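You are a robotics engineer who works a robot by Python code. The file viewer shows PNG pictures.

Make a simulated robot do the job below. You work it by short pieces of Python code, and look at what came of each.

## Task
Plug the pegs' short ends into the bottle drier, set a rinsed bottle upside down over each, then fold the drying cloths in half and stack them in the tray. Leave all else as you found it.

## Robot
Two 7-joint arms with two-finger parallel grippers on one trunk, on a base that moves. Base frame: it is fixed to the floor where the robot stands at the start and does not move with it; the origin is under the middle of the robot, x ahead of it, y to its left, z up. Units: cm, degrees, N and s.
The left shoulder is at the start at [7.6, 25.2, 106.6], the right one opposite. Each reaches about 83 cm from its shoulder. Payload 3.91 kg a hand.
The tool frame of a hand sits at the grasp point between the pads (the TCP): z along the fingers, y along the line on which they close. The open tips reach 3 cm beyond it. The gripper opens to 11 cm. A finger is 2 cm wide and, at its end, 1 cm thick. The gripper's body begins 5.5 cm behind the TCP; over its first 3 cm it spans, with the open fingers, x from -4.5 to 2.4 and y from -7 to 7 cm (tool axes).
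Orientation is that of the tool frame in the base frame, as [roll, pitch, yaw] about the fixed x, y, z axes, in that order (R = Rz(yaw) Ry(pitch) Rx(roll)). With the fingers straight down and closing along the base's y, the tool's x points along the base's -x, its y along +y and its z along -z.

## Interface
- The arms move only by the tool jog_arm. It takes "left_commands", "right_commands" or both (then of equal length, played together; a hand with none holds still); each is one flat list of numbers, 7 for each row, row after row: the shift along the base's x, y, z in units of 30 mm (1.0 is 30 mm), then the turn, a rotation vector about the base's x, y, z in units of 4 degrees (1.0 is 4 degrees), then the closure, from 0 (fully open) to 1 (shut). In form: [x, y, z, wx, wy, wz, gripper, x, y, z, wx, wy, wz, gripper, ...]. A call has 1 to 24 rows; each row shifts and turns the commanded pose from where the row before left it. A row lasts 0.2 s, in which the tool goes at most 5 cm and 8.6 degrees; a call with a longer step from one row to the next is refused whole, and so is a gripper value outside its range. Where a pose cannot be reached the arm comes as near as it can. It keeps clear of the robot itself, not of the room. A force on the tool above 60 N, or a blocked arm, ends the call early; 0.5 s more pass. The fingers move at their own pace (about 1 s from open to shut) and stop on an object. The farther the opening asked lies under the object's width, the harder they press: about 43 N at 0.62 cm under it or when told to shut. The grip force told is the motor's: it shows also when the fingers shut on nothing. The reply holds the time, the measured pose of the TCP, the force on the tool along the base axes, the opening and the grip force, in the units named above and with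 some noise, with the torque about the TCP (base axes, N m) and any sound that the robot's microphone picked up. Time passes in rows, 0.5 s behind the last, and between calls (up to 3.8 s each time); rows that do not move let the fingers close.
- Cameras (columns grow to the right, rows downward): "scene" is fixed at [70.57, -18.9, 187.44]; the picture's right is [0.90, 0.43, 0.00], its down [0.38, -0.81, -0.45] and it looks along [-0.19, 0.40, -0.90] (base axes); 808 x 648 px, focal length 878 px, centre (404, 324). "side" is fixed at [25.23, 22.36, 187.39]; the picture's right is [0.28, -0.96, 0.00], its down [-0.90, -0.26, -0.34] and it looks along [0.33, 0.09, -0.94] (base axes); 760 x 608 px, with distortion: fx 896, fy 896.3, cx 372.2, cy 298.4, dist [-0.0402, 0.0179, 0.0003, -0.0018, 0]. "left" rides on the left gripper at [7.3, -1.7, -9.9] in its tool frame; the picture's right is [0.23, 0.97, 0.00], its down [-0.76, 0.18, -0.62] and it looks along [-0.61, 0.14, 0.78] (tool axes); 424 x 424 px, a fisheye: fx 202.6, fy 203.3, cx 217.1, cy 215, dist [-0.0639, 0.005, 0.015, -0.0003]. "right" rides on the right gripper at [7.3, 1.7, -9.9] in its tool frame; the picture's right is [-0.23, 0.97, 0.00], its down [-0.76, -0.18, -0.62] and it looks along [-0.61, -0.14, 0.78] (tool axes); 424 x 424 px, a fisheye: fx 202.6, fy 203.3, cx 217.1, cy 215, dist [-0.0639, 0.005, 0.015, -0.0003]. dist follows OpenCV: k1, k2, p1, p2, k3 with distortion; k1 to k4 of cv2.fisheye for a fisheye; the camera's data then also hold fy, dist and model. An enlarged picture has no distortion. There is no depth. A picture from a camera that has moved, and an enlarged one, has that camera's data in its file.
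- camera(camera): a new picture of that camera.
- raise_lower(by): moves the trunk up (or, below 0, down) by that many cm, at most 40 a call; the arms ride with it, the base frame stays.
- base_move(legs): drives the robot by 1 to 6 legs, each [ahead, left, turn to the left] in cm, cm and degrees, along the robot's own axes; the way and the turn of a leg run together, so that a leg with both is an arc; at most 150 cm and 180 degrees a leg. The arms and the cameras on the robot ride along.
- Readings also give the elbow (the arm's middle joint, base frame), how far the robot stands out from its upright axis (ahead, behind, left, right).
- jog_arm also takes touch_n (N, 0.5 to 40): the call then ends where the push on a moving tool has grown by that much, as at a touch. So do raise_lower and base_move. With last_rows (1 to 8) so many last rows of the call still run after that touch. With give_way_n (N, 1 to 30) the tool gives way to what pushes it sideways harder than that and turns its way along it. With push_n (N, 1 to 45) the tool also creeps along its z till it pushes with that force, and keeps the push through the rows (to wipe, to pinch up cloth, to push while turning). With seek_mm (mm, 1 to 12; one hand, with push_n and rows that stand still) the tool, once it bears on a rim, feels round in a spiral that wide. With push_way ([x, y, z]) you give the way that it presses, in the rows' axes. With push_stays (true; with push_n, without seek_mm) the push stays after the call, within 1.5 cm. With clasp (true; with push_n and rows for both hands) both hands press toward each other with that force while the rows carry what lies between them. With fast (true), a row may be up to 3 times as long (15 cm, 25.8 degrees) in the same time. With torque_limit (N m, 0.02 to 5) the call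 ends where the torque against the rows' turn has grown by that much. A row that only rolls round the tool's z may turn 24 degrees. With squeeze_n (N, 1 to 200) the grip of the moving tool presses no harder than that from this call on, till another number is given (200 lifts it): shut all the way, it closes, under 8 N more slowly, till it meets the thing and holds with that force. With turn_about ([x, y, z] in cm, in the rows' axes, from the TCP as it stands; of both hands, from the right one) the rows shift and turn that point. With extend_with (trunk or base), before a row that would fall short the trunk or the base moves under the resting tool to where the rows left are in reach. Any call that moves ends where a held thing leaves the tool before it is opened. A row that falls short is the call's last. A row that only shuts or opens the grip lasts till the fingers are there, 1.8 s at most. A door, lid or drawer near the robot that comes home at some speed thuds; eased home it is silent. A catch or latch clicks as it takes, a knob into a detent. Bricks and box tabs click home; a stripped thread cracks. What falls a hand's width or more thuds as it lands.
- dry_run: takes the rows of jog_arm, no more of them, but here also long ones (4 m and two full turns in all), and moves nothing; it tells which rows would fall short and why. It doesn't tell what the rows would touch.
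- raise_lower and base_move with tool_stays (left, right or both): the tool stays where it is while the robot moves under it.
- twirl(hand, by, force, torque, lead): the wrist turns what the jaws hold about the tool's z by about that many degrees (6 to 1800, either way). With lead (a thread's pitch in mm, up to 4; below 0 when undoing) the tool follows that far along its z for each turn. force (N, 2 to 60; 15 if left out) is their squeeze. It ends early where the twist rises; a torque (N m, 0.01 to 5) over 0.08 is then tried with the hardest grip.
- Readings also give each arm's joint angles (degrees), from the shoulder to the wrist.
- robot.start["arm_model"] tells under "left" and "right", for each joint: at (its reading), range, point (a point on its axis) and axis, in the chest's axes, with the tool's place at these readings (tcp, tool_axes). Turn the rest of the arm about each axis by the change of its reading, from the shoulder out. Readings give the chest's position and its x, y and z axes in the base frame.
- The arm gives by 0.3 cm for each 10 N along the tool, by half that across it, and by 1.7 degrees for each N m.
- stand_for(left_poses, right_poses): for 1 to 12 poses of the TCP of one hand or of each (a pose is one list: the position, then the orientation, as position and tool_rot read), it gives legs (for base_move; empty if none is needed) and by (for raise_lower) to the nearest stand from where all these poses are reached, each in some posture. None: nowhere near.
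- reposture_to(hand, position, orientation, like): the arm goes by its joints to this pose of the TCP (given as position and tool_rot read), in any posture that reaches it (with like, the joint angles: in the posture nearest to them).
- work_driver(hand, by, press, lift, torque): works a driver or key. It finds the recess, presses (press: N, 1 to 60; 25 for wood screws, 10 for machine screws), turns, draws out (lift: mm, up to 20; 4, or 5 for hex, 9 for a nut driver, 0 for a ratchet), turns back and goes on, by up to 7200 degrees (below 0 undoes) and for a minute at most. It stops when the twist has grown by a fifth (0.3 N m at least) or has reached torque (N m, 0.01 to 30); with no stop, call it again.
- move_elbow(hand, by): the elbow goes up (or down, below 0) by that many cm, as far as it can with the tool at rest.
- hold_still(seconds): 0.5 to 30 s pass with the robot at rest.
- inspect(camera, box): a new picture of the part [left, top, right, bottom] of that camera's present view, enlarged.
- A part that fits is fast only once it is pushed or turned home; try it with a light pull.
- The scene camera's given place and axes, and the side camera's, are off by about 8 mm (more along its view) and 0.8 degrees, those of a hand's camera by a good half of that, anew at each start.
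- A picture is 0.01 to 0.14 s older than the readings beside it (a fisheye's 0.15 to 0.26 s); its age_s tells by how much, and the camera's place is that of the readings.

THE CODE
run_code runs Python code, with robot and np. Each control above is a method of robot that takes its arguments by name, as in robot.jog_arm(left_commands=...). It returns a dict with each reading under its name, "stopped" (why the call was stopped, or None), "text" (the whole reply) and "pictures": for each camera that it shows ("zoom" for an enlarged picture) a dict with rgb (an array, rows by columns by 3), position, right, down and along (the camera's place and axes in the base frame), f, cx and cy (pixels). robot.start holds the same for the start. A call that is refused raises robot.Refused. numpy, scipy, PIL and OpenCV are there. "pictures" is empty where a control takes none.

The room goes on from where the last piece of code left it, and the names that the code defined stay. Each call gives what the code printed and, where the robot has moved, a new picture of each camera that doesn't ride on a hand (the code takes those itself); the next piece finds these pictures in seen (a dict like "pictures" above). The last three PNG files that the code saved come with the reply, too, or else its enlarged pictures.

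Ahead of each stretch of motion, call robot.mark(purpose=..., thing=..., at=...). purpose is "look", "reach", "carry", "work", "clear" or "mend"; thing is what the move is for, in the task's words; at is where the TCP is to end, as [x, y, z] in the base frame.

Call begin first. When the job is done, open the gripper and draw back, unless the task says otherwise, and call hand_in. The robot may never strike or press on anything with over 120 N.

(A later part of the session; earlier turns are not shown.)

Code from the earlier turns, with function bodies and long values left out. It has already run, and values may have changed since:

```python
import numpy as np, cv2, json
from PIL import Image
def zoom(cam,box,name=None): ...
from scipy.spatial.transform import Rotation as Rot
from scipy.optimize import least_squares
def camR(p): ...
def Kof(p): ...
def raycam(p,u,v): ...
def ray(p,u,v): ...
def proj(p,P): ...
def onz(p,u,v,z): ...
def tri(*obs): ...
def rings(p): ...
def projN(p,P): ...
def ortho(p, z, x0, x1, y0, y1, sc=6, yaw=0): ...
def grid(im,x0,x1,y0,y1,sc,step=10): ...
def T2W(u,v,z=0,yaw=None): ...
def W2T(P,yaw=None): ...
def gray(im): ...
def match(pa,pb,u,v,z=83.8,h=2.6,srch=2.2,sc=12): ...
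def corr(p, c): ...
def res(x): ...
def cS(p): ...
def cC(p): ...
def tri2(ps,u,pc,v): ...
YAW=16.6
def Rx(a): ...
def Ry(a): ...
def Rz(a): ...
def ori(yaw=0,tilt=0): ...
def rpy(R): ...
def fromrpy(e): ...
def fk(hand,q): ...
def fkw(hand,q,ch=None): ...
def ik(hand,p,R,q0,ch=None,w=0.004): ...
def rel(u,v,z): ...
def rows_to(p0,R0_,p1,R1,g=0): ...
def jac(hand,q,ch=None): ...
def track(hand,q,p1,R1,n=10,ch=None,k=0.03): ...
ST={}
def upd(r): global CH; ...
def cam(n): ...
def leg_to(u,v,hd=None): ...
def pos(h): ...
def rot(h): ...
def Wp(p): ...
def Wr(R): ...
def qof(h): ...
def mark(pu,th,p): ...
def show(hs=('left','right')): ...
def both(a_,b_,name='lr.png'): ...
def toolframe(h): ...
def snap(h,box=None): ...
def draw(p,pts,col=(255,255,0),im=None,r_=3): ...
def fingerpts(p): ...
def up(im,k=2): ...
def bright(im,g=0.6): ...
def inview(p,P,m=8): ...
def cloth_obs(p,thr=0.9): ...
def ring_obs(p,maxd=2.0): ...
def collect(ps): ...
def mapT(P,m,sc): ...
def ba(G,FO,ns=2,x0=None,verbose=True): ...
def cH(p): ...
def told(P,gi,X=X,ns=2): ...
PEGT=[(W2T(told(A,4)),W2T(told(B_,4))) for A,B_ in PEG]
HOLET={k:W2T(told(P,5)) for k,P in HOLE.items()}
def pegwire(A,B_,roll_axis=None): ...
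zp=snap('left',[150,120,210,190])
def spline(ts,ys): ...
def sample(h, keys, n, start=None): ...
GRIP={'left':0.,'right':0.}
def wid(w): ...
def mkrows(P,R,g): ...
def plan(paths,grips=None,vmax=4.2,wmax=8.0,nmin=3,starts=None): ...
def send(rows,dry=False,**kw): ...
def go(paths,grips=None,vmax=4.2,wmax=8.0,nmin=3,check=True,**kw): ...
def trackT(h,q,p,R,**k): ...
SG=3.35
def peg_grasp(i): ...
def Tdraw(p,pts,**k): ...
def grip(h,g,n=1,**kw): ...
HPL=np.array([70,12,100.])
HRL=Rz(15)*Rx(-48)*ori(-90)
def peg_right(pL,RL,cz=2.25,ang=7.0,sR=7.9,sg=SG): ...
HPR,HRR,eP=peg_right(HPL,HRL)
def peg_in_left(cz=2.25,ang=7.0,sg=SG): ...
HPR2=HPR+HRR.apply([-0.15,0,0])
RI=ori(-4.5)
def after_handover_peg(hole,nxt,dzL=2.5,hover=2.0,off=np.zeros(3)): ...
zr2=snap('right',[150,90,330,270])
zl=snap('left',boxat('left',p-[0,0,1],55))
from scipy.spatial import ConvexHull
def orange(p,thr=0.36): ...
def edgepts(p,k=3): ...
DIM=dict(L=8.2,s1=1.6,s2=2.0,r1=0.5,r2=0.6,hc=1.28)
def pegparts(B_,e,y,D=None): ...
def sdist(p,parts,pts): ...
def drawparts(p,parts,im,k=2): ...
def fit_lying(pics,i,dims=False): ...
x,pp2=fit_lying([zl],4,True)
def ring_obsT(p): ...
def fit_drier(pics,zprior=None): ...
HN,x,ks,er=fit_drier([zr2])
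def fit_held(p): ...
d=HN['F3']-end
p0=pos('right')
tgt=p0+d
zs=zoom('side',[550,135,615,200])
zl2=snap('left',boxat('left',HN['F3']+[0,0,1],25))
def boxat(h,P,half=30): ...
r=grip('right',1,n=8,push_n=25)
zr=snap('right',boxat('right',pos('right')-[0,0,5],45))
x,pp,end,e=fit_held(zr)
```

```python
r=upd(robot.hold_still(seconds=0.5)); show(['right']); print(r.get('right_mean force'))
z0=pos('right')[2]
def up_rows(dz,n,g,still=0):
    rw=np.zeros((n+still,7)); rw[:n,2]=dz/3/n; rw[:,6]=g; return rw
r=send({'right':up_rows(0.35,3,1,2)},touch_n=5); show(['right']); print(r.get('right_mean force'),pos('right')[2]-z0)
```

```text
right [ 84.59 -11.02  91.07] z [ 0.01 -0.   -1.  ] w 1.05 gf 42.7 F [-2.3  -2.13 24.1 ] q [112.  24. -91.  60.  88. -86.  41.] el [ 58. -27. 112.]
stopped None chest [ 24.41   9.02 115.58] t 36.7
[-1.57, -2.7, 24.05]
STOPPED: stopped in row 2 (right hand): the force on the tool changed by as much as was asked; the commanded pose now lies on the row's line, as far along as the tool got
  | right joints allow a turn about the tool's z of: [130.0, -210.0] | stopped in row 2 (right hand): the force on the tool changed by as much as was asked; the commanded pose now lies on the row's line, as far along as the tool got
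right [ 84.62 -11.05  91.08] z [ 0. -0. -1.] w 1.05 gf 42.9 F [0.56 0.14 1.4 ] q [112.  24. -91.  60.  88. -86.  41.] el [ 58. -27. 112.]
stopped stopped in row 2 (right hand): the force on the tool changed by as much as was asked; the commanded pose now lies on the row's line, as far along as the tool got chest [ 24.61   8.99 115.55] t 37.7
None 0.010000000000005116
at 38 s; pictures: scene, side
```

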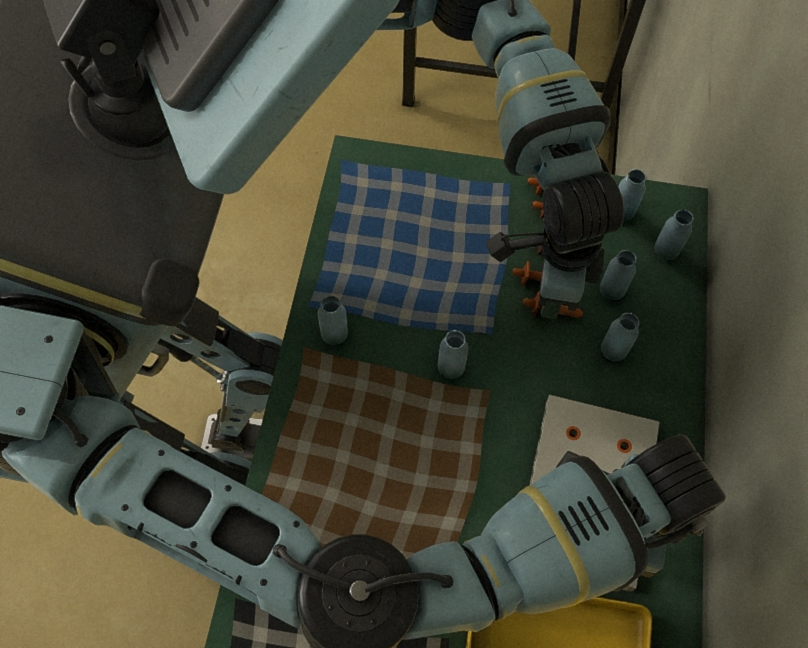

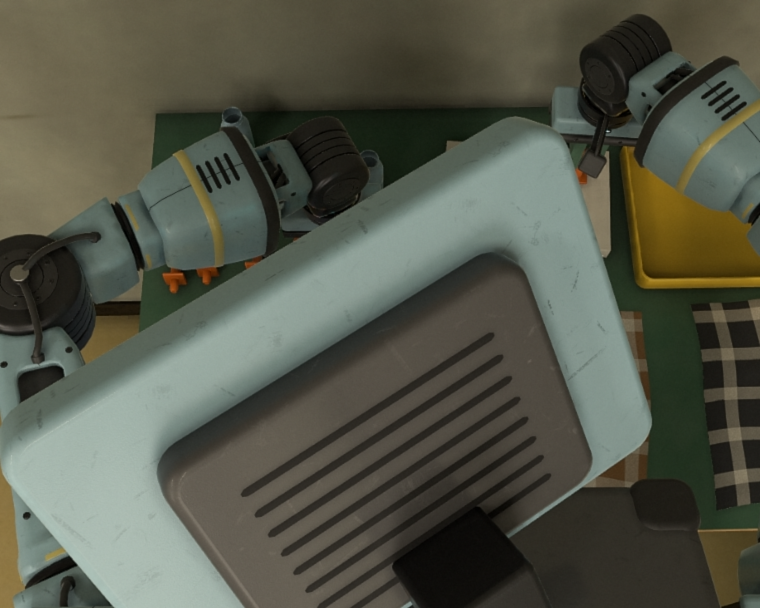

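```python
r=send({'right':up_rows(0.25,2,1,3)},touch_n=5); show(['right']); print(r.get('right_mean force'),pos('right')[2]-z0)
```

```text
| right joints allow a turn about the tool's z of: [130.0, -210.0]
right [ 84.56 -11.06  91.37] z [ 0. -0. -1.] w 1.05 gf 42.8 F [ 0.12  0.07 -0.2 ] q [112.  24. -91.  60.  88. -86.  41.] el [ 58. -27. 112.]
stopped None chest [ 24.64   8.98 115.57] t 38.8
[0.35, 0.15, -0.14] 0.30000000000001137
at 39 s; pictures: scene, side
```

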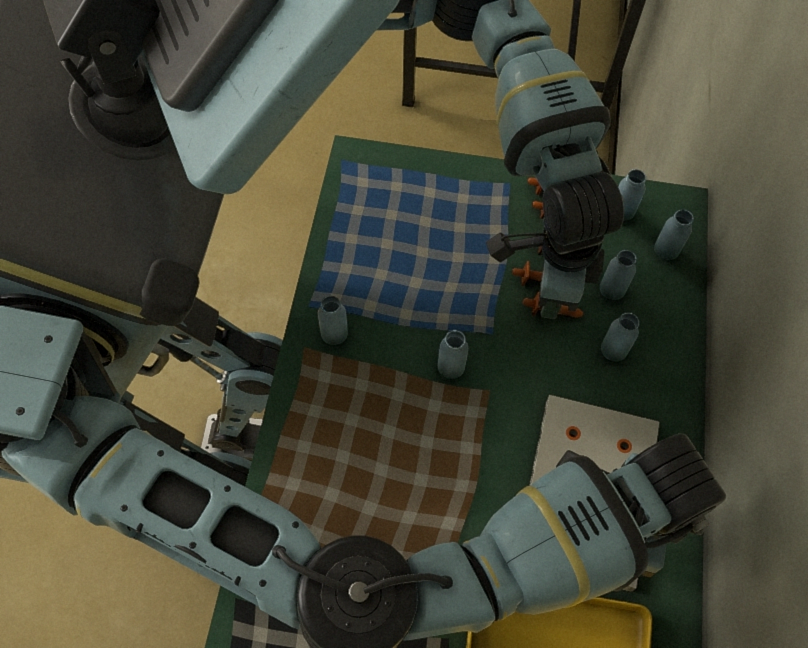

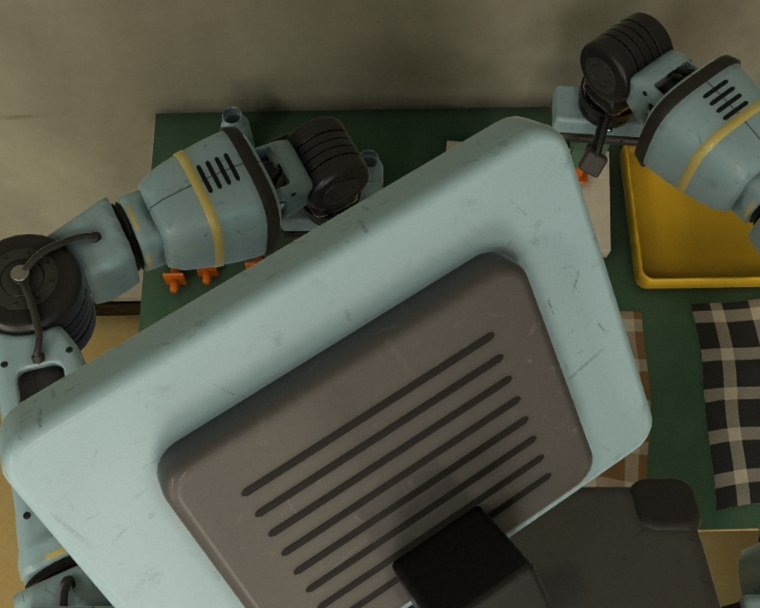

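```python
mark('work','peg',pos('right'))
r=send({'right':up_rows(1.7,3,1)}); show(['right'])
zs=zoom('side',[550,135,615,200],'b.png')
r=send({'right':up_rows(-1.75,4,1)},touch_n=6); show(['right'])
r=grip('right',1,n=10,push_n=44); show(['right']); print(r.get('right_mean force'),pos('right')[2]-z0)
zr=snap('right',boxat('right',pos('right')-[0,0,5],45)); x,pp,end,e=fit_held(zr); print(x,end)
zs=zoom('side',[550,135,615,200],'c.png')
Image.fromarray(drawparts(cH(zr),pp,up(bright(zr['rgb'])))).save('a.png')
```

```text
| right joints allow a turn about the tool's z of: [130.0, -210.0]
right [ 84.56 -11.16  92.99] z [-0. -0. -1.] w 1.05 gf 43.1 F [ 0.37  0.2  -0.4 ] q [113.  24. -90.  61.  88. -88.  41.] el [ 58. -27. 113.]
stopped None chest [ 24.64   8.98 115.57] t 39.8
  | right joints allow a turn about the tool's z of: [130.0, -210.0]
right [ 84.56 -11.08  91.22] z [-0. -0. -1.] w 1.05 gf 42.8 F [0.75 0.4  0.2 ] q [111.  24. -90.  60.  87. -86.  41.] el [ 58. -27. 112.]
stopped None chest [ 24.65   8.98 115.56] t 41.0
  | right joints allow a turn about the tool's z of: [130.0, -210.0]
right [ 84.54 -11.02  90.91] z [ 0.01 -0.   -1.  ] w 1.08 gf 43.3 F [-3.41 -4.1  43.6 ] q [111.  24. -89.  60.  86. -86.  41.] el [ 58. -27. 112.]
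stopped None chest [ 24.23   9.08 115.6 ] t 43.2
[-1.29, -2.64, 32.35] -0.1599999999999966
[ 0.13 -0.03 -0.34  0.51 -0.28 -0.7 ] [ 84.54 -11.1   83.35]
at 43 s; pictures: scene, side, b.png, c.png, a.png
```

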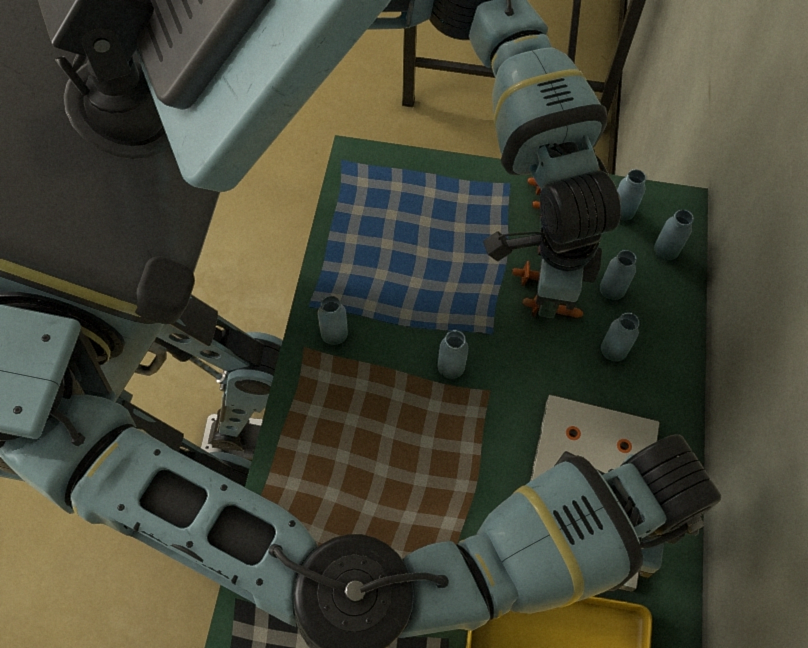

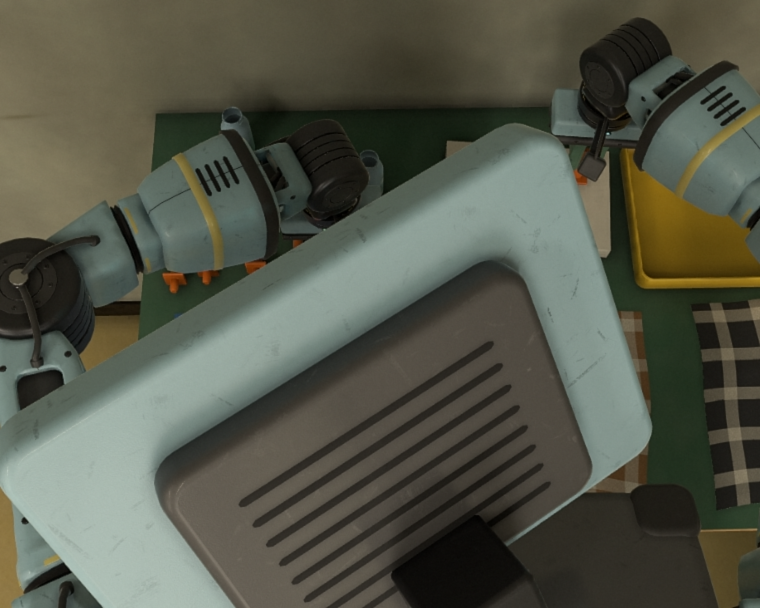

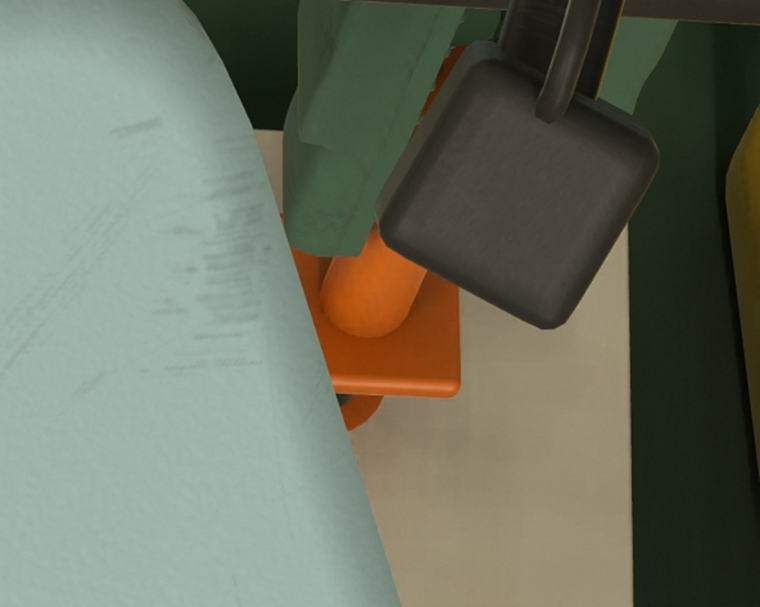

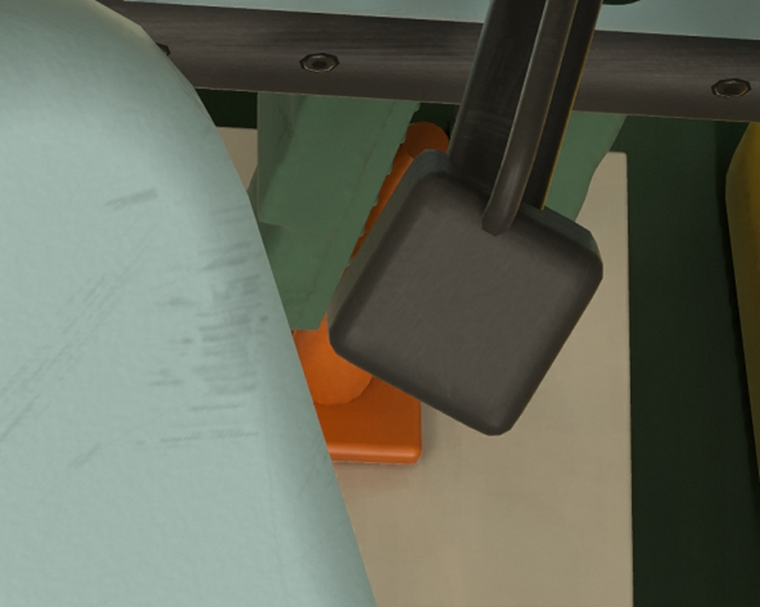

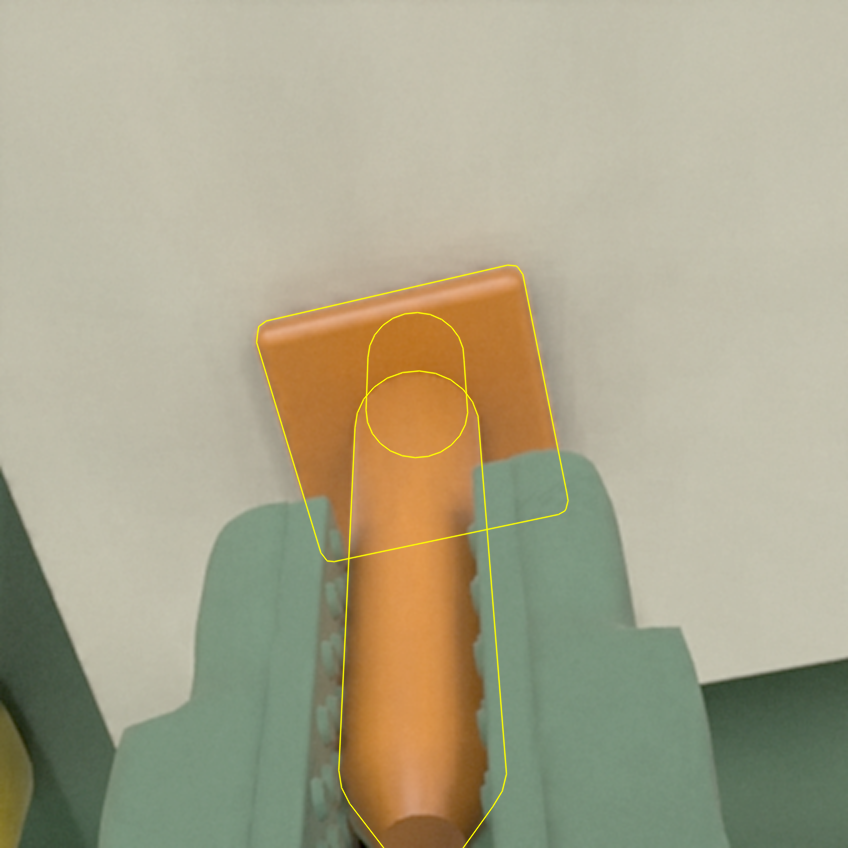

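```python
r=send({'right':up_rows(0.6,4,1)},touch_n=10); show(['right']); z1=pos('right')[2]
r=send({'right':up_rows(0.2,2,1,3)},touch_n=8); show(['right']); print(r.get('right_mean force'),pos('right')[2]-z1)
zr=snap('right',boxat('right',pos('right')-[0,0,5],45)); x,pp,end,e=fit_held(zr); print(x,end)
```

```text
STOPPED: stopped in row 2 (right hand): the force on the tool changed by as much as was asked; the commanded pose now lies on the row's line, as far along as the tool got
  | right joints allow a turn about the tool's z of: [130.0, -210.0] | stopped in row 2 (right hand): the force on the tool changed by as much as was asked; the commanded pose now lies on the row's line, as far along as the tool got
right [ 84.77 -11.07  90.93] z [ 0.01 -0.   -1.  ] w 1.08 gf 43.0 F [-1.53  0.46  0.  ] q [110.  24. -88.  60.  86. -86.  41.] el [ 58. -27. 112.]
stopped stopped in row 2 (right hand): the force on the tool changed by as much as was asked; the commanded pose now lies on the row's line, as far along as the tool got chest [ 24.55   9.01 115.55] t 44.2
  | right joints allow a turn about the tool's z of: [130.0, -210.0]
right [ 84.78 -11.06  91.04] z [ 0.01 -0.   -1.  ] w 1.08 gf 43.0 F [-2.18  0.02  0.4 ] q [110.  24. -88.  60.  86. -87.  41.] el [ 58. -27. 112.]
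stopped None chest [ 24.6    9.   115.58] t 45.3
[-2.37, -0.38, 0.16] 0.10999999999999943
[ 0.16 -0.01 -0.36  0.38 -0.12 -0.75] [ 84.69 -11.11  83.5 ]
at 45 s; pictures: scene, side, 131_zoom.png
```

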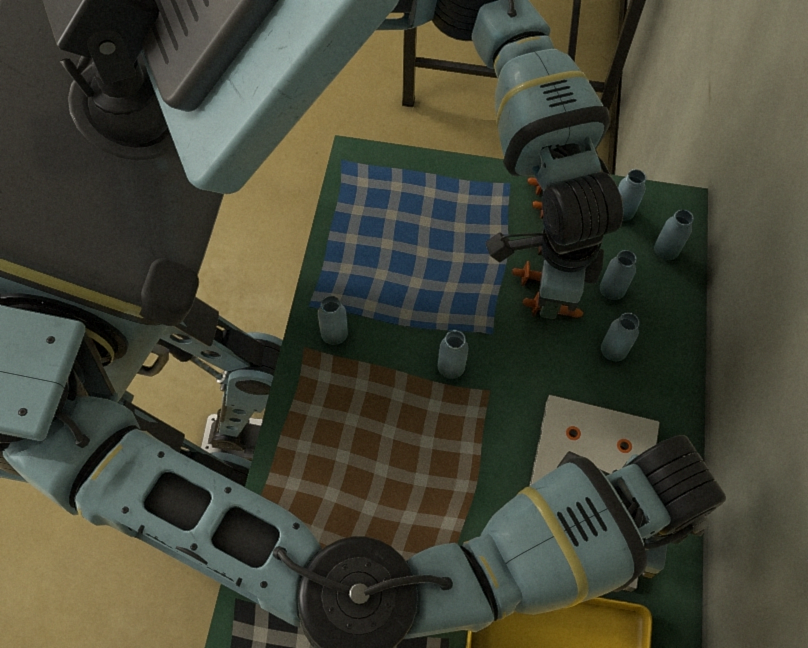

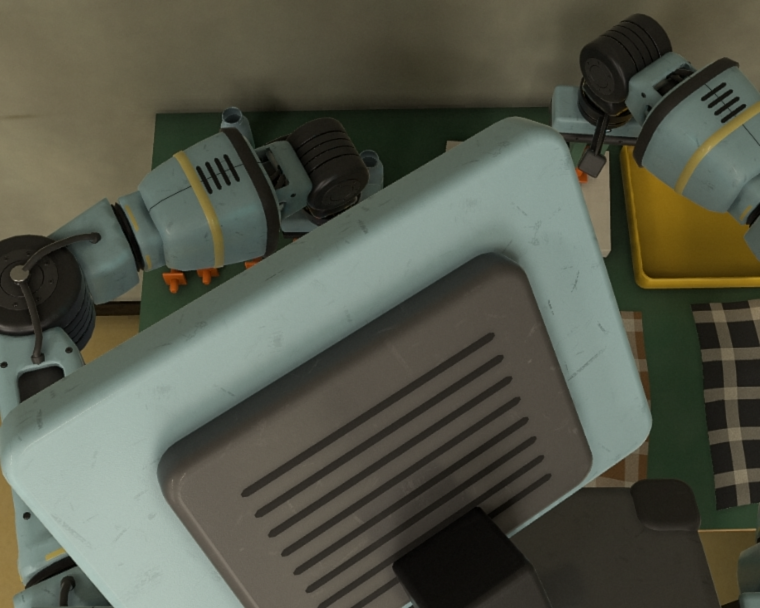

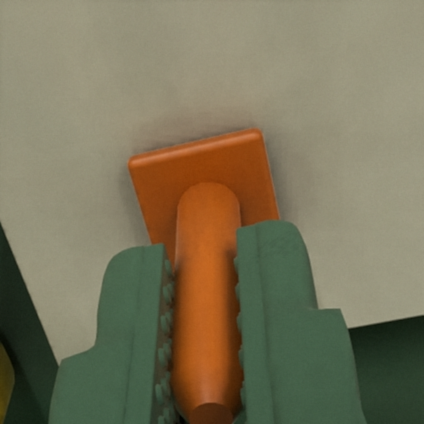

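```python
DIM.update(L=8.1,s1=1.6,s2=2.0,r1=0.51,r2=0.6,hc=1.27)
mark('work','peg',pos('right'))
go({'right':[(1,pos('right')+[-0.2,0.03,-0.27],None)]},nmin=2); show(['right'])
def fit_lying(pics,i):
    A,B_=PEGT[i]; e0=(A-B_)/np.linalg.norm(A-B_); mid=B_+e0*SG
    def parts(x):
        e=Rz(x[2]).apply(e0); k=1+x[3]; c=mid+[x[0],x[1],0]
        return [c+(P-c)*k for P in pegparts(c-e*SG,e,np.cross([0,0,1.],e))]
    obs=[]
    for p in pics:
        pts=np.vstack(edgepts(p)); c=cH(p); sc=np.linalg.norm(T2W(*B_)-c['position'])/p['f']
        pts=pts[np.abs(sdist(c,parts(np.zeros(4)),pts))*sc<0.5]; obs.append((c,pts,sc))
    f=lambda x:np.concatenate([sdist(c,parts(x),pts)*sc/0.04 for c,pts,sc in obs])
    so=least_squares(f,np.zeros(4),loss='cauchy',x_scale=[.1,.1,1,.01]); return so.x,parts(so.x),np.mean(np.abs(so.fun)<1.5)
def aim_peg(i):
    p,R=peg_grasp(i); z=snap('left',boxat('left',p-[0,0,1],55)); x,pp,q=fit_lying([z],i); print('peg',i,x,'inl',round(q,2))
    Image.fromarray(drawparts(cH(z),pp,up(bright(z['rgb'])))).save('b.png')
    assert q>0.6 and np.hypot(*x[:2])<0.6
    return p+[x[0],x[1],0],Rz(x[2])*R
def pick_peg(i):
    p,R=aim_peg(i); mark('reach','peg',p)
    pr=pos('right')
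    go({'left':[(1,p,R)],'right':[(0.45,pr,None),(1,pr+[0,0,4.2],None)]},{'right':[(0,wid(3.0))]},nmin=6)
    grip('left',1,squeeze_n=25); show(['left']); assert 0.9<ST['left_width']<1.3
pick_peg(4); show()
```

```text
| right joints allow a turn about the tool's z of: [130.0, -210.0]
right [ 84.67 -11.04  90.92] z [ 0.01 -0.   -1.  ] w 1.08 gf 43.4 F [0.34 0.11 1.5 ] q [110.  24. -88.  61.  85. -86.  41.] el [ 58. -27. 112.]
stopped None chest [ 24.61   8.97 115.57] t 46.1
peg 4 [-0.07  0.08  0.01 -0.01] inl 1.0
  | left joints allow a turn about the tool's z of: [230.0, -110.0] | right joints allow a turn about the tool's z of: [130.0, -210.0]
  | left joints allow a turn about the tool's z of: [230.0, -110.0]
left [74.07 20.12 85.68] z [-0.  0. -1.] w 1.08 gf 22.4 F [ 0.13 -0.25 -0.2 ] q [110.  24. -99.  86.  85. -79.  63.] el [ 58.  45. 111.]
stopped None chest [ 24.62   8.97 115.57] t 49.0
left [74.07 20.12 85.68] z [-0.  0. -1.] w 1.08 gf 22.4 F [ 0.13 -0.25 -0.2 ] q [110.  24. -99.  86.  85. -79.  63.] el [ 58.  45. 111.]
right [ 84.63 -10.99  95.03] z [ 0.01 -0.   -1.  ] w 2.97 gf 0.1 F [ 0.09  0.29 -0.1 ] q [113.  25. -86.  62.  86. -91.  42.] el [ 58. -27. 113.]
stopped None chest [ 24.62   8.97 115.57] t 49.0
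at 49 s; pictures: scene, side, b.png
```

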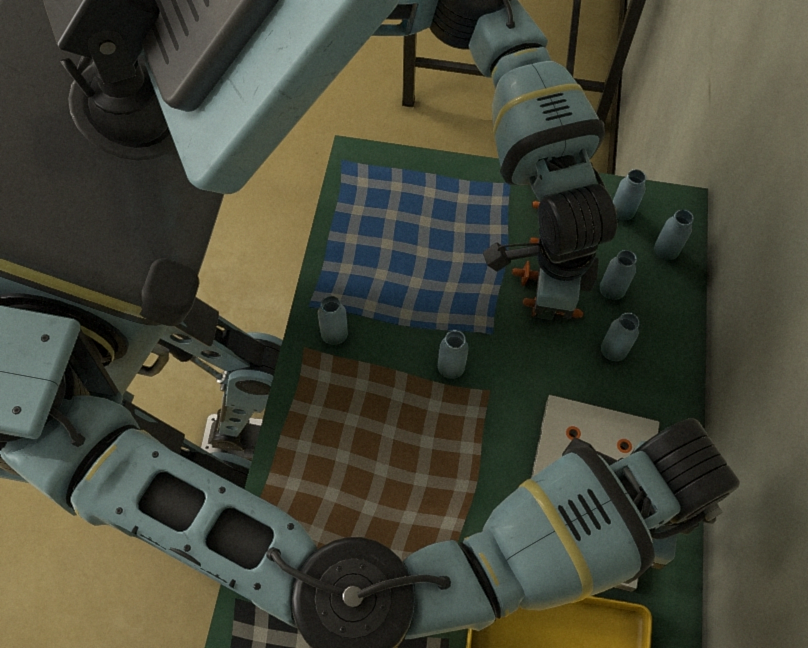

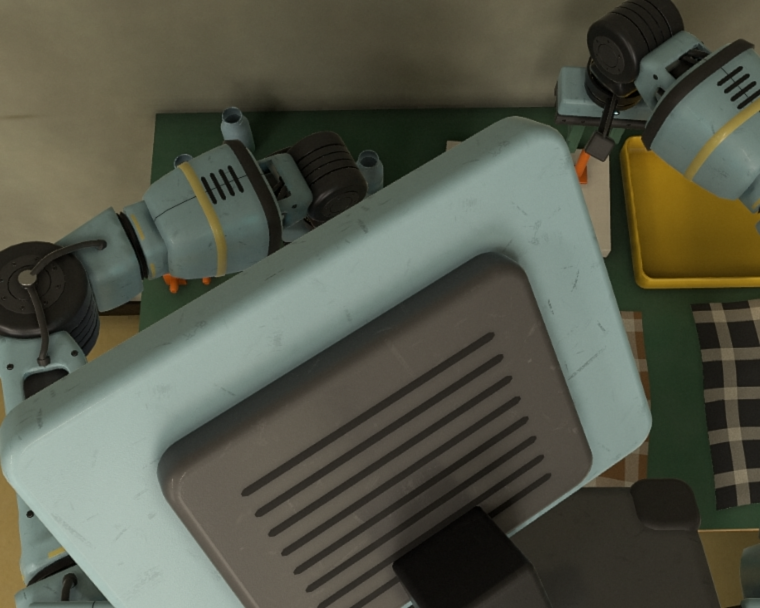

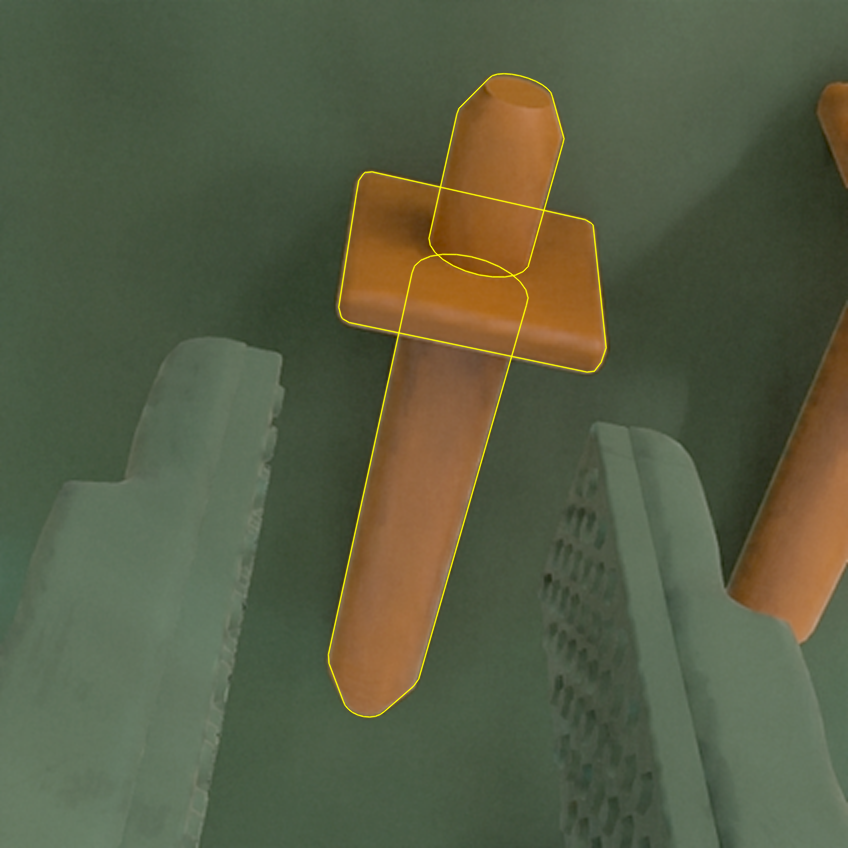

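```python
def trap(t0,t1,Ra,Rb,ramp=0.2,m=8):
    rv=(Rb*Ra.inv()).as_rotvec(); ks=[] if t0==0 else [(t0,None,Ra)]
    for x in np.linspace(0,1,m+1)[1:]:
        v=1/(1-ramp); s_=v*x*x/(2*ramp) if x<ramp else (1-v*(1-x)**2/(2*ramp) if x>1-ramp else v*(x-ramp/2))
        ks.append((t0+(t1-t0)*x,None,Rot.from_rotvec(rv*s_)*Ra))
    return ks
def srt(ks): return sorted(ks,key=lambda k:k[0])
_send=send
def send(rows,dry=False,**kw):
    n=len(next(iter(rows.values())))
    for i in range(0,n,24):
        a_={h+'_commands':[float(x) for x in np.round(rw[i:i+24],5).ravel()] for h,rw in rows.items()}
        if dry: return robot.dry_run(**a_)['text']
        r=upd(robot.jog_arm(**a_,**kw))
        for h,rw in rows.items(): GRIP[h]=float(rw[i:i+24][-1,6])
        if r['stopped']: print('STOPPED:',r['stopped']); break
    extra=[l for l in r['text'].split('\n') if not any(l.startswith(k) for k in('t:','left_','right_','trunk travel','robot x','stands out','chest','left joints allow','right joints allow','stopped in'))]
    if extra: print('  |',' | '.join(extra))
    if n>24: print('rows',n)
    return r
def handover_peg():
    p0=pos('left'); pr=pos('right'); mark('carry','peg',HPL)
    L=srt([(0.25,p0+[-0.3,0,6],None),(0.8,HPL,None)]+trap(0.08,0.8,rot('left'),HRL))
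    Rr=srt([(0.2,pr+[-0.5,0,4],None),(0.78,HPR2+eP*5.0,None),(1,HPR2,None)]+trap(0.1,0.76,rot('right'),HRR))
    r=go({'left':L,'right':Rr},wmax=8.4); assert not r['stopped']
    print('err',pos('left')-HPL,pos('right')-HPR2,'F',ST['right_force'])
    grip('right',1); assert 0.9<ST['right_width']<1.3, ST['right_width']
    print('F',ST['left_force'],ST['right_force']); mark('clear','peg',HPL)
    grip('left',wid(2.9))
HOFF=np.array([0.22,0.02,-0.35])
def after_handover_peg(hole,Lkeys,hover=1.2):
    zL_=rot('left').as_matrix()[:,2]; back=pos('left')-zL_*3.5; pr=pos('right')
    tgt=HOLET[hole]+HOFF+[0,0,7.8+hover]
    Rr=srt([(0.2,pr,None),(0.75,np.r_[tgt[:2]+(pr[:2]-tgt[:2])*0.06,100.3],None),(1,tgt,None)]+trap(0.2,0.85,rot('right'),RI))
    mark('carry','peg',tgt)
    r=go({'left':srt([(0.22,back,None)]+Lkeys),'right':Rr},wmax=8.4); assert not r['stopped']
def to_peg(i):
    p,R=peg_grasp(i); return [(0.75,p+[0,0,8],None),(1,p+[0,0,2.5],None)]+trap(0.1,0.88,rot('left'),R)
def aim_hole(hole):
    zr=snap('right',boxat('right',pos('right')-[0,0,5],45)); x,pp,end,e=fit_held(zr)
    pics=[]
    for k in HOLET:
        if k not in FILLED and k!=hole:
            pics.append(snap('right',boxat('right',HOLET[k],32)))
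    Image.fromarray(drawparts(cH(zr),pp,up(bright(zr['rgb'])))).save('a.png')
    HN,xd,ks,er=fit_drier(pics,zprior=-0.35) if pics else (None,None,[],0)
    print('held',x,'end',end,'drier',xd,ks,round(er,3))
    return end,(HN[hole] if ks else None),zr
FILLED=['F3']
handover_peg(); after_handover_peg('N3',to_peg(3)); show()
end,hp,zr=aim_hole('N3'); print(hp-end)
```

```text
err [ 0.04 -0.04 -0.02] [ 0.01 -0.02 -0.07] F [-0.5, 0.2, -0.1]
F [0.4, -0.6, -0.5] [-0.6, 0.2, 0.4]
left [72.18 24.54 88.3 ] z [ 0. -0. -1.] w 2.86 gf 0.1 F [-0.03 -0.1  -0.1 ] q [113.  33. -99.  96.  87. -80.  66.] el [ 56.  50. 113.]
right [ 78.21 -10.53  93.96] z [ 0. -0. -1.] w 1.05 gf 43.3 F [0.22 0.04 0.3 ] q [113.  34. -88.  83.  88. -90.  54.] el [ 56. -32. 113.]
stopped None chest [ 24.66   9.01 115.42] t 58.3
held [ 0.07 -0.01 -0.34  0.1  -0.16 -1.7 ] end [ 78.16 -10.56  86.4 ] drier [ 0.1  -0.   -0.51  0.01] ['F1', 'F2', 'N1', 'N2'] 0.031
[-0.05  0.04 -1.59]
at 58 s; pictures: scene, side, a.png
```

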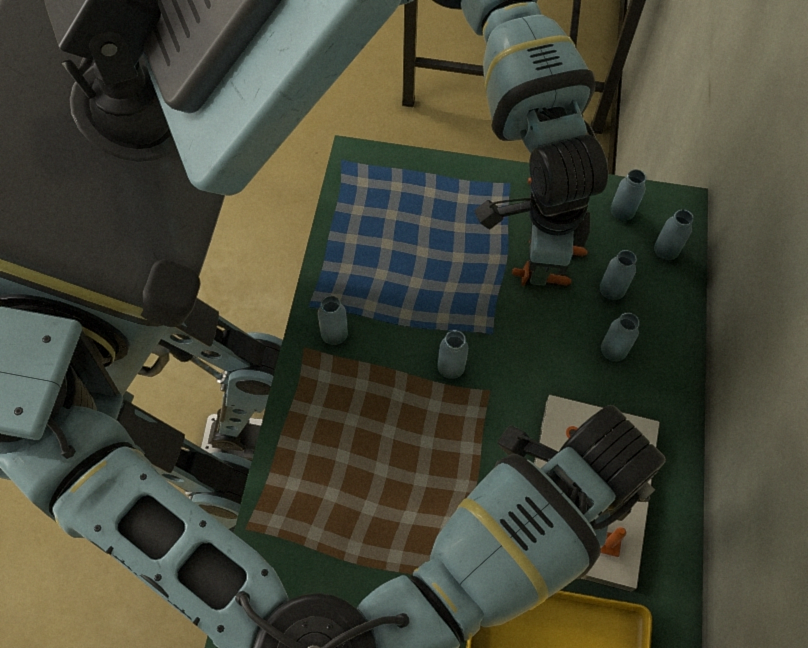

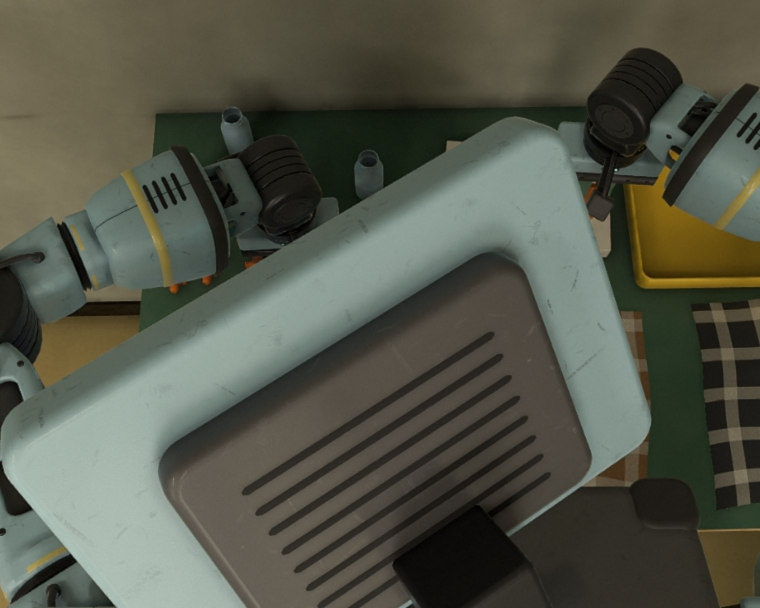

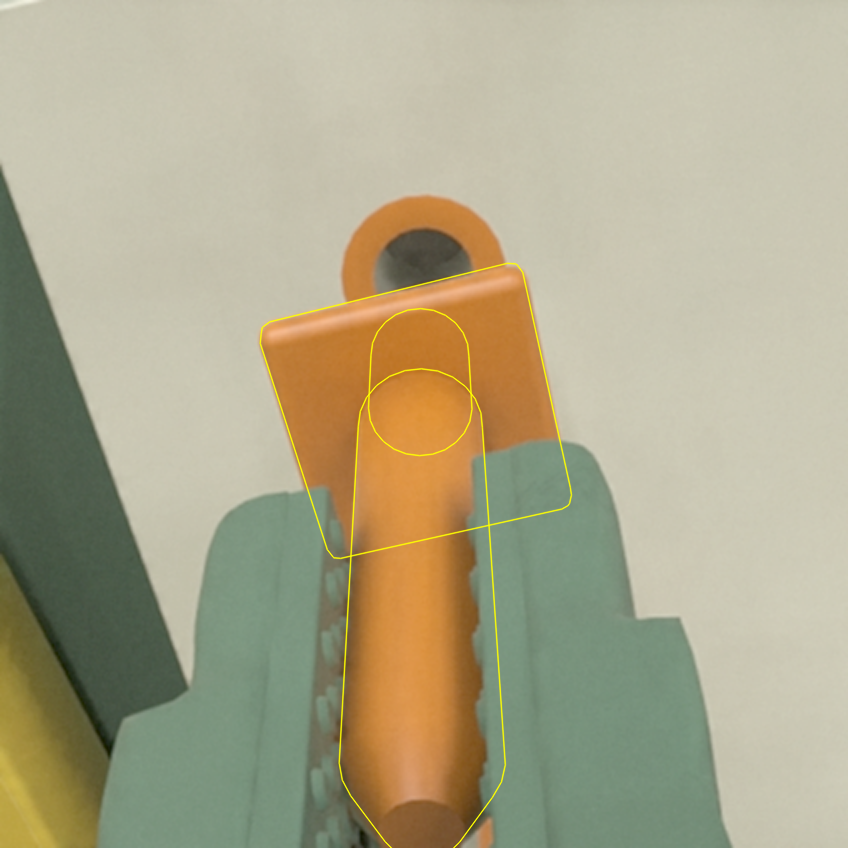

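```python
def insert(hole,end,hp):
    d=hp-end; assert np.hypot(*d[:2])<0.5
    p0=pos('right'); tgt=p0+d; mark('work','peg',tgt-[0,0,1.6])
    r=go({'right':[(0.35,p0+[d[0],d[1],d[2]+0.4],RI),(1,tgt-[0,0,2.1],RI)]},nmin=8,touch_n=15)
    dep=tgt[2]-pos('right')[2]; print(hole,'depth',round(dep,2),'F',W2T(ST['right_force']))
    assert dep>1.35 and r['stopped']
    FILLED.append(hole)
insert('N3',end,hp)
pick_peg(3)
handover_peg(); after_handover_peg('F2',to_peg(2)); show()
end,hp,zr=aim_hole('F2'); print(hp-end)
```

```text
N3 depth 1.48 F [ 0.01 -1.36 12.5 ]
Traceback (most recent call last):
  File "code33", line 9, in <module>
    insert('N3',end,hp)
    ~~~~~~^^^^^^^^^^^^^
  File "code33", line 7, in insert
    assert dep>1.35 and r['stopped']
           ^^^^^^^^^^^^^^^^^^^^^^^^^
AssertionError
at 60 s; pictures: scene, side
```

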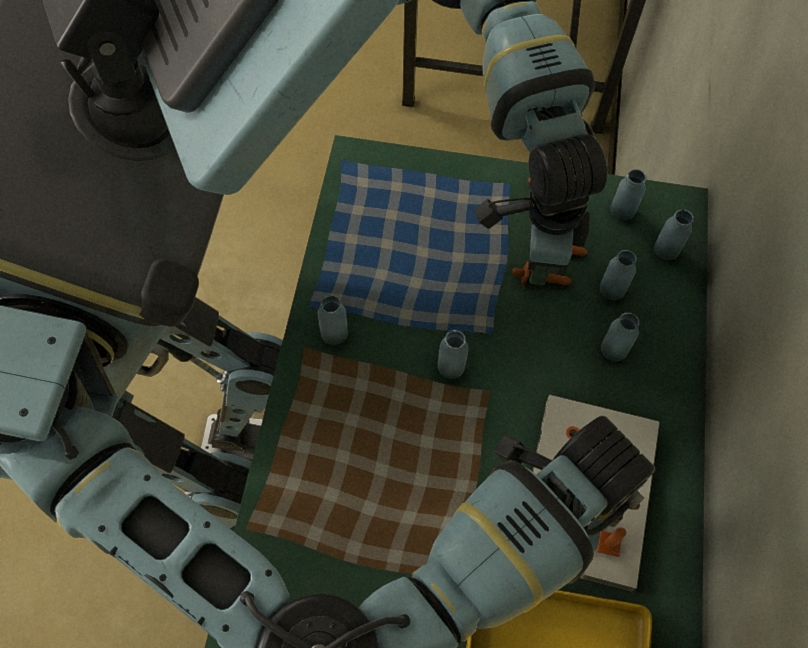

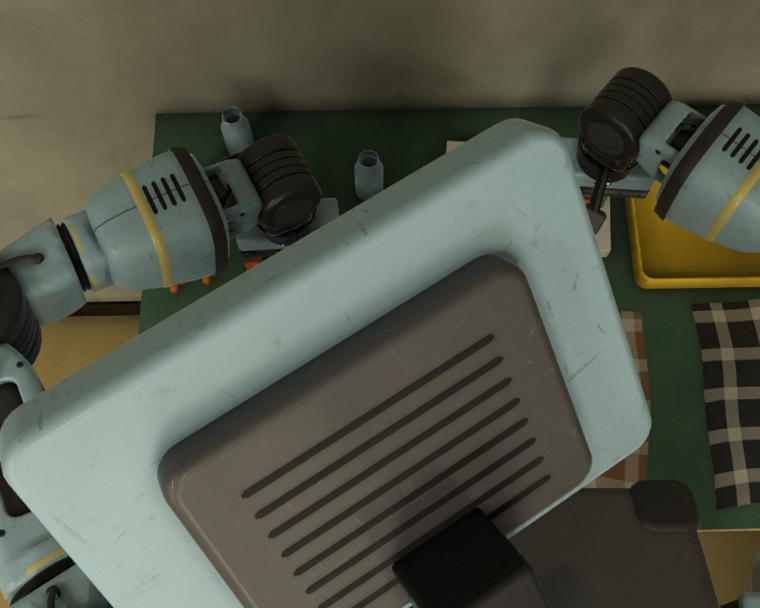

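```python
FILLED.append('N3'); SAG=0.62
def insert(hole,end,hp):
    global SAG
    d=hp-end; assert np.hypot(*d[:2])<0.5
    p0=pos('right'); tgt=p0+d; mark('work','peg',tgt-[0,0,1.6])
    r=go({'right':[(0.35,p0+[d[0],d[1],d[2]+0.4],RI),(1,tgt-[0,0,2.15],RI)]},nmin=8,touch_n=18)
    dep=tgt[2]-pos('right')[2]; F=W2T(ST['right_force']); print(hole,'depth',round(dep,2),'endz',round(end[2]+pos('right')[2]-p0[2],2),'F',F)
    SAG=0 if r['stopped'] else 2.15-dep
    assert dep>1.35 and (r['stopped'] or F[2]>6)
    FILLED.append(hole)
def pick_peg(i):
    p,R=aim_peg(i); mark('reach','peg',p)
    pr=pos('right')
    go({'left':[(1,p,R)],'right':[(0.45,pr+[0,0,SAG],None),(1,pr+[0,0,4.2+SAG],None)]},{'right':[(0.17,wid(3.0))]},nmin=7)
    grip('left',1,squeeze_n=25); show(['left']); assert 0.9<ST['left_width']<1.3
pick_peg(3)
handover_peg(); after_handover_peg('F2',to_peg(2)); show()
end,hp,zr=aim_hole('F2'); print(hp-end)
```

```text
peg 3 [-0.13  0.11 -0.06 -0.01] inl 1.0
left [72.15 24.54 85.74] z [-0.01  0.   -1.  ] w 1.08 gf 22.4 F [ 0.19 -0.06 -0.4 ] q [ 112.   32. -100.   94.   85.  -78.   66.] el [ 56.  50. 112.]
stopped None chest [ 24.64   9.01 115.44] t 63.4
err [-0.07  0.05 -0.06] [ 0.06 -0.02  0.  ] F [-0.5, -0.1, 0.1]
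F [-0.2, 0.0, 0.0] [-0.2, 0.1, 0.2]
left [73.91 29.58 88.31] z [ 0. -0. -1.] w 2.86 gf 0.0 F [-0.1   0.03  0.1 ] q [ 115.   38. -101.   93.   89.  -78.   56.] el [ 54.  53. 114.]
right [85.02 -4.81 93.96] z [ 0.    0.01 -1.  ] w 1.05 gf 43.0 F [0.11 0.38 0.2 ] q [114.  16. -90.  55.  89. -88.  44.] el [ 59. -22. 114.]
stopped None chest [ 24.64   9.01 115.49] t 72.6
held [ 0.17 -0.04 -0.16  0.04  0.76  0.27] end [84.79 -4.8  86.22] drier [ 0.2   0.09 -0.29  0.08] ['F1', 'N1', 'N2'] 0.011
[ 0.22 -0.02 -1.19]
at 73 s; pictures: scene, side, b.png, a.png
```

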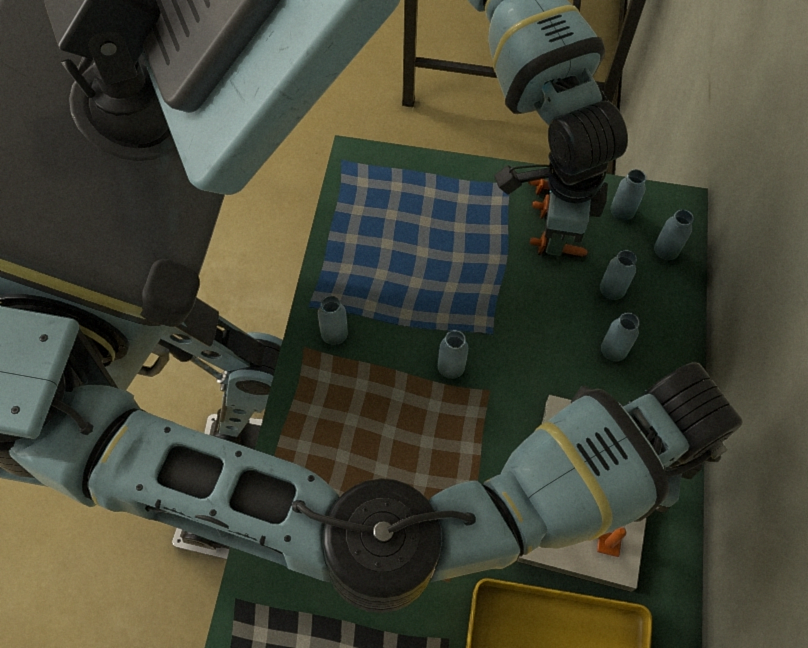

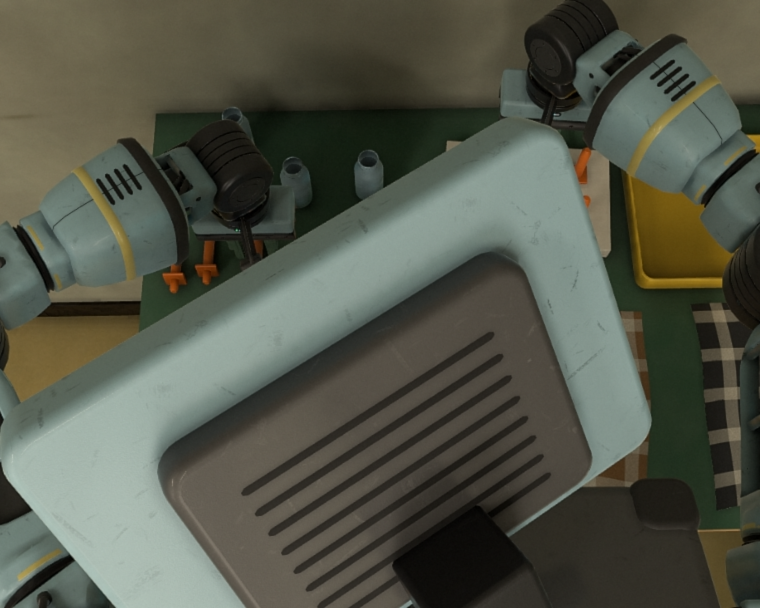

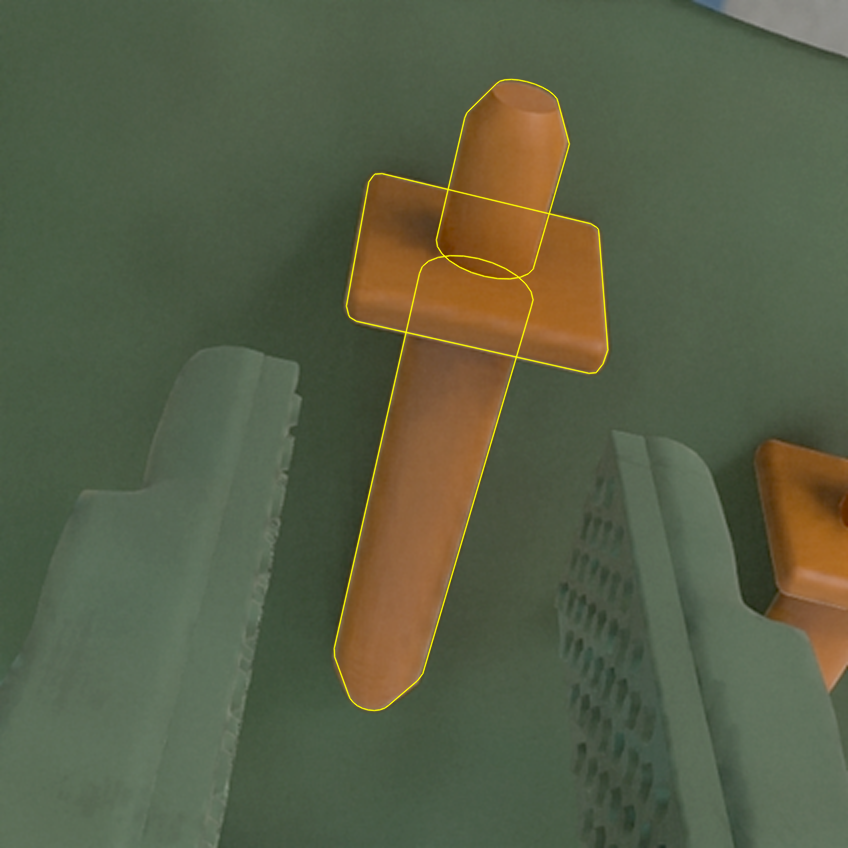

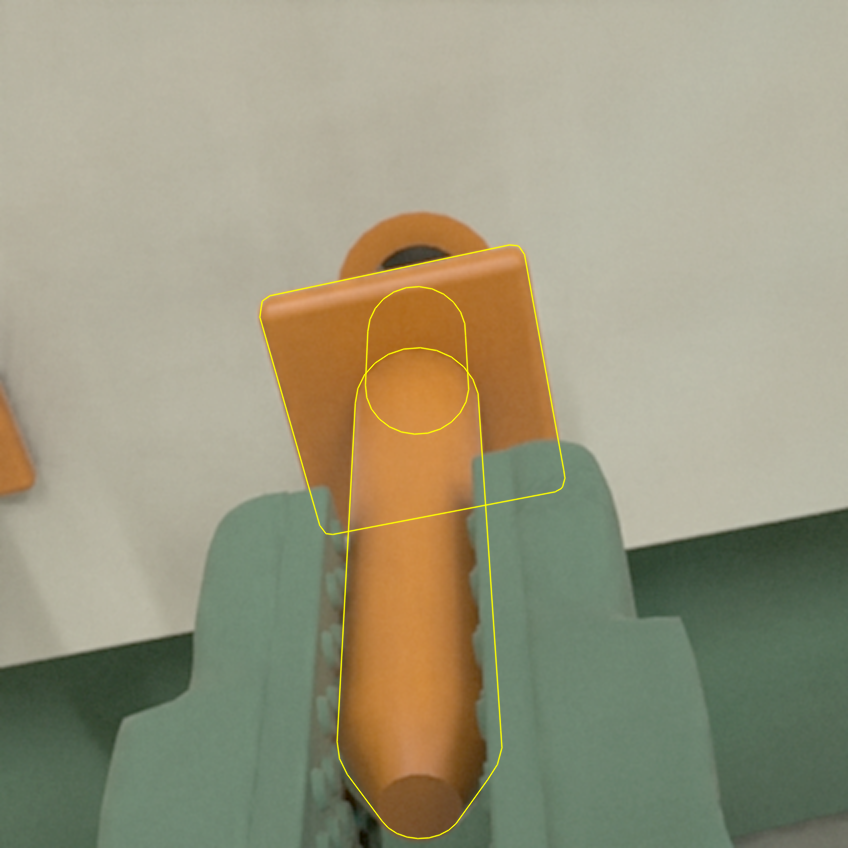

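```python
def own_ring(zr,hole,pp,z):
    c=cH(zr); pts=np.vstack(edgepts(zr)); pts=pts[sdist(c,pp,pts)>4]
    Q=np.array([W2T(onz(c,*q,z)) for q in pts])[:,:2]; c0=HOLET[hole][:2]+[0.15,0.03]
    Q=Q[np.abs(np.linalg.norm(Q-c0,axis=1)-0.95)<0.22]
    so=least_squares(lambda x:(np.linalg.norm(Q-x,axis=1)-0.955)/0.02,c0,loss='cauchy'); return np.r_[so.x,z],len(Q)
x,pp,end,e=fit_held(zr); print(own_ring(zr,'F2',pp,hp[2]),hp)
insert('F2',end,hp)
pick_peg(2)
handover_peg(); after_handover_peg('N2',to_peg(1)); show()
end,hp,zr=aim_hole('N2'); print(hp-end)
x,pp,end,e=fit_held(zr); print(own_ring(zr,'N2',pp,hp[2]),hp)
```

```text
(array([85.03, -4.81, 85.03]), 61) [85.01 -4.81 85.03]
F2 depth 1.61 endz 83.42 F [-1.44 -0.62  9.3 ]
peg 2 [-0.1   0.16 -0.24 -0.02] inl 1.0
left [73.93 29.8  85.74] z [-0.    0.01 -1.  ] w 1.08 gf 22.4 F [-0.03 -0.1  -0.2 ] q [ 112.   37. -102.   92.   87.  -76.   55.] el [ 54.  52. 112.]
stopped None chest [ 24.64   9.   115.51] t 77.8
err [-0.01  0.03  0.05] [ 0.05 -0.    0.01] F [-0.3, -0.1, 0.0]
F [-0.1, 0.1, 0.0] [-0.4, -0.1, 0.4]
left [73.63 35.74 88.24] z [-0. -0. -1.] w 2.86 gf 0.0 F [-0.03 -0.1   0.1 ] q [ 115.   46. -102.   94.   89.  -78.   49.] el [ 51.  56. 114.]
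right [78.68 -4.47 93.91] z [ 0.  0. -1.] w 1.05 gf 43.0 F [-0.01  0.32  0.2 ] q [115.  25. -92.  78.  90. -88.  58.] el [ 58. -27. 114.]
stopped None chest [ 24.62   8.99 115.47] t 87.4
held [ 0.13 -0.   -0.22  0.14  0.28 -0.32] end [78.55 -4.46 86.23] drier [ 0.16  0.09 -0.32  0.08] ['F1', 'N1'] 0.006
[ 0.12  0.14 -1.26]
(array([78.68, -4.32, 84.96]), 71) [78.67 -4.31 84.96]
at 87 s; pictures: scene, side, b.png, a.png
```

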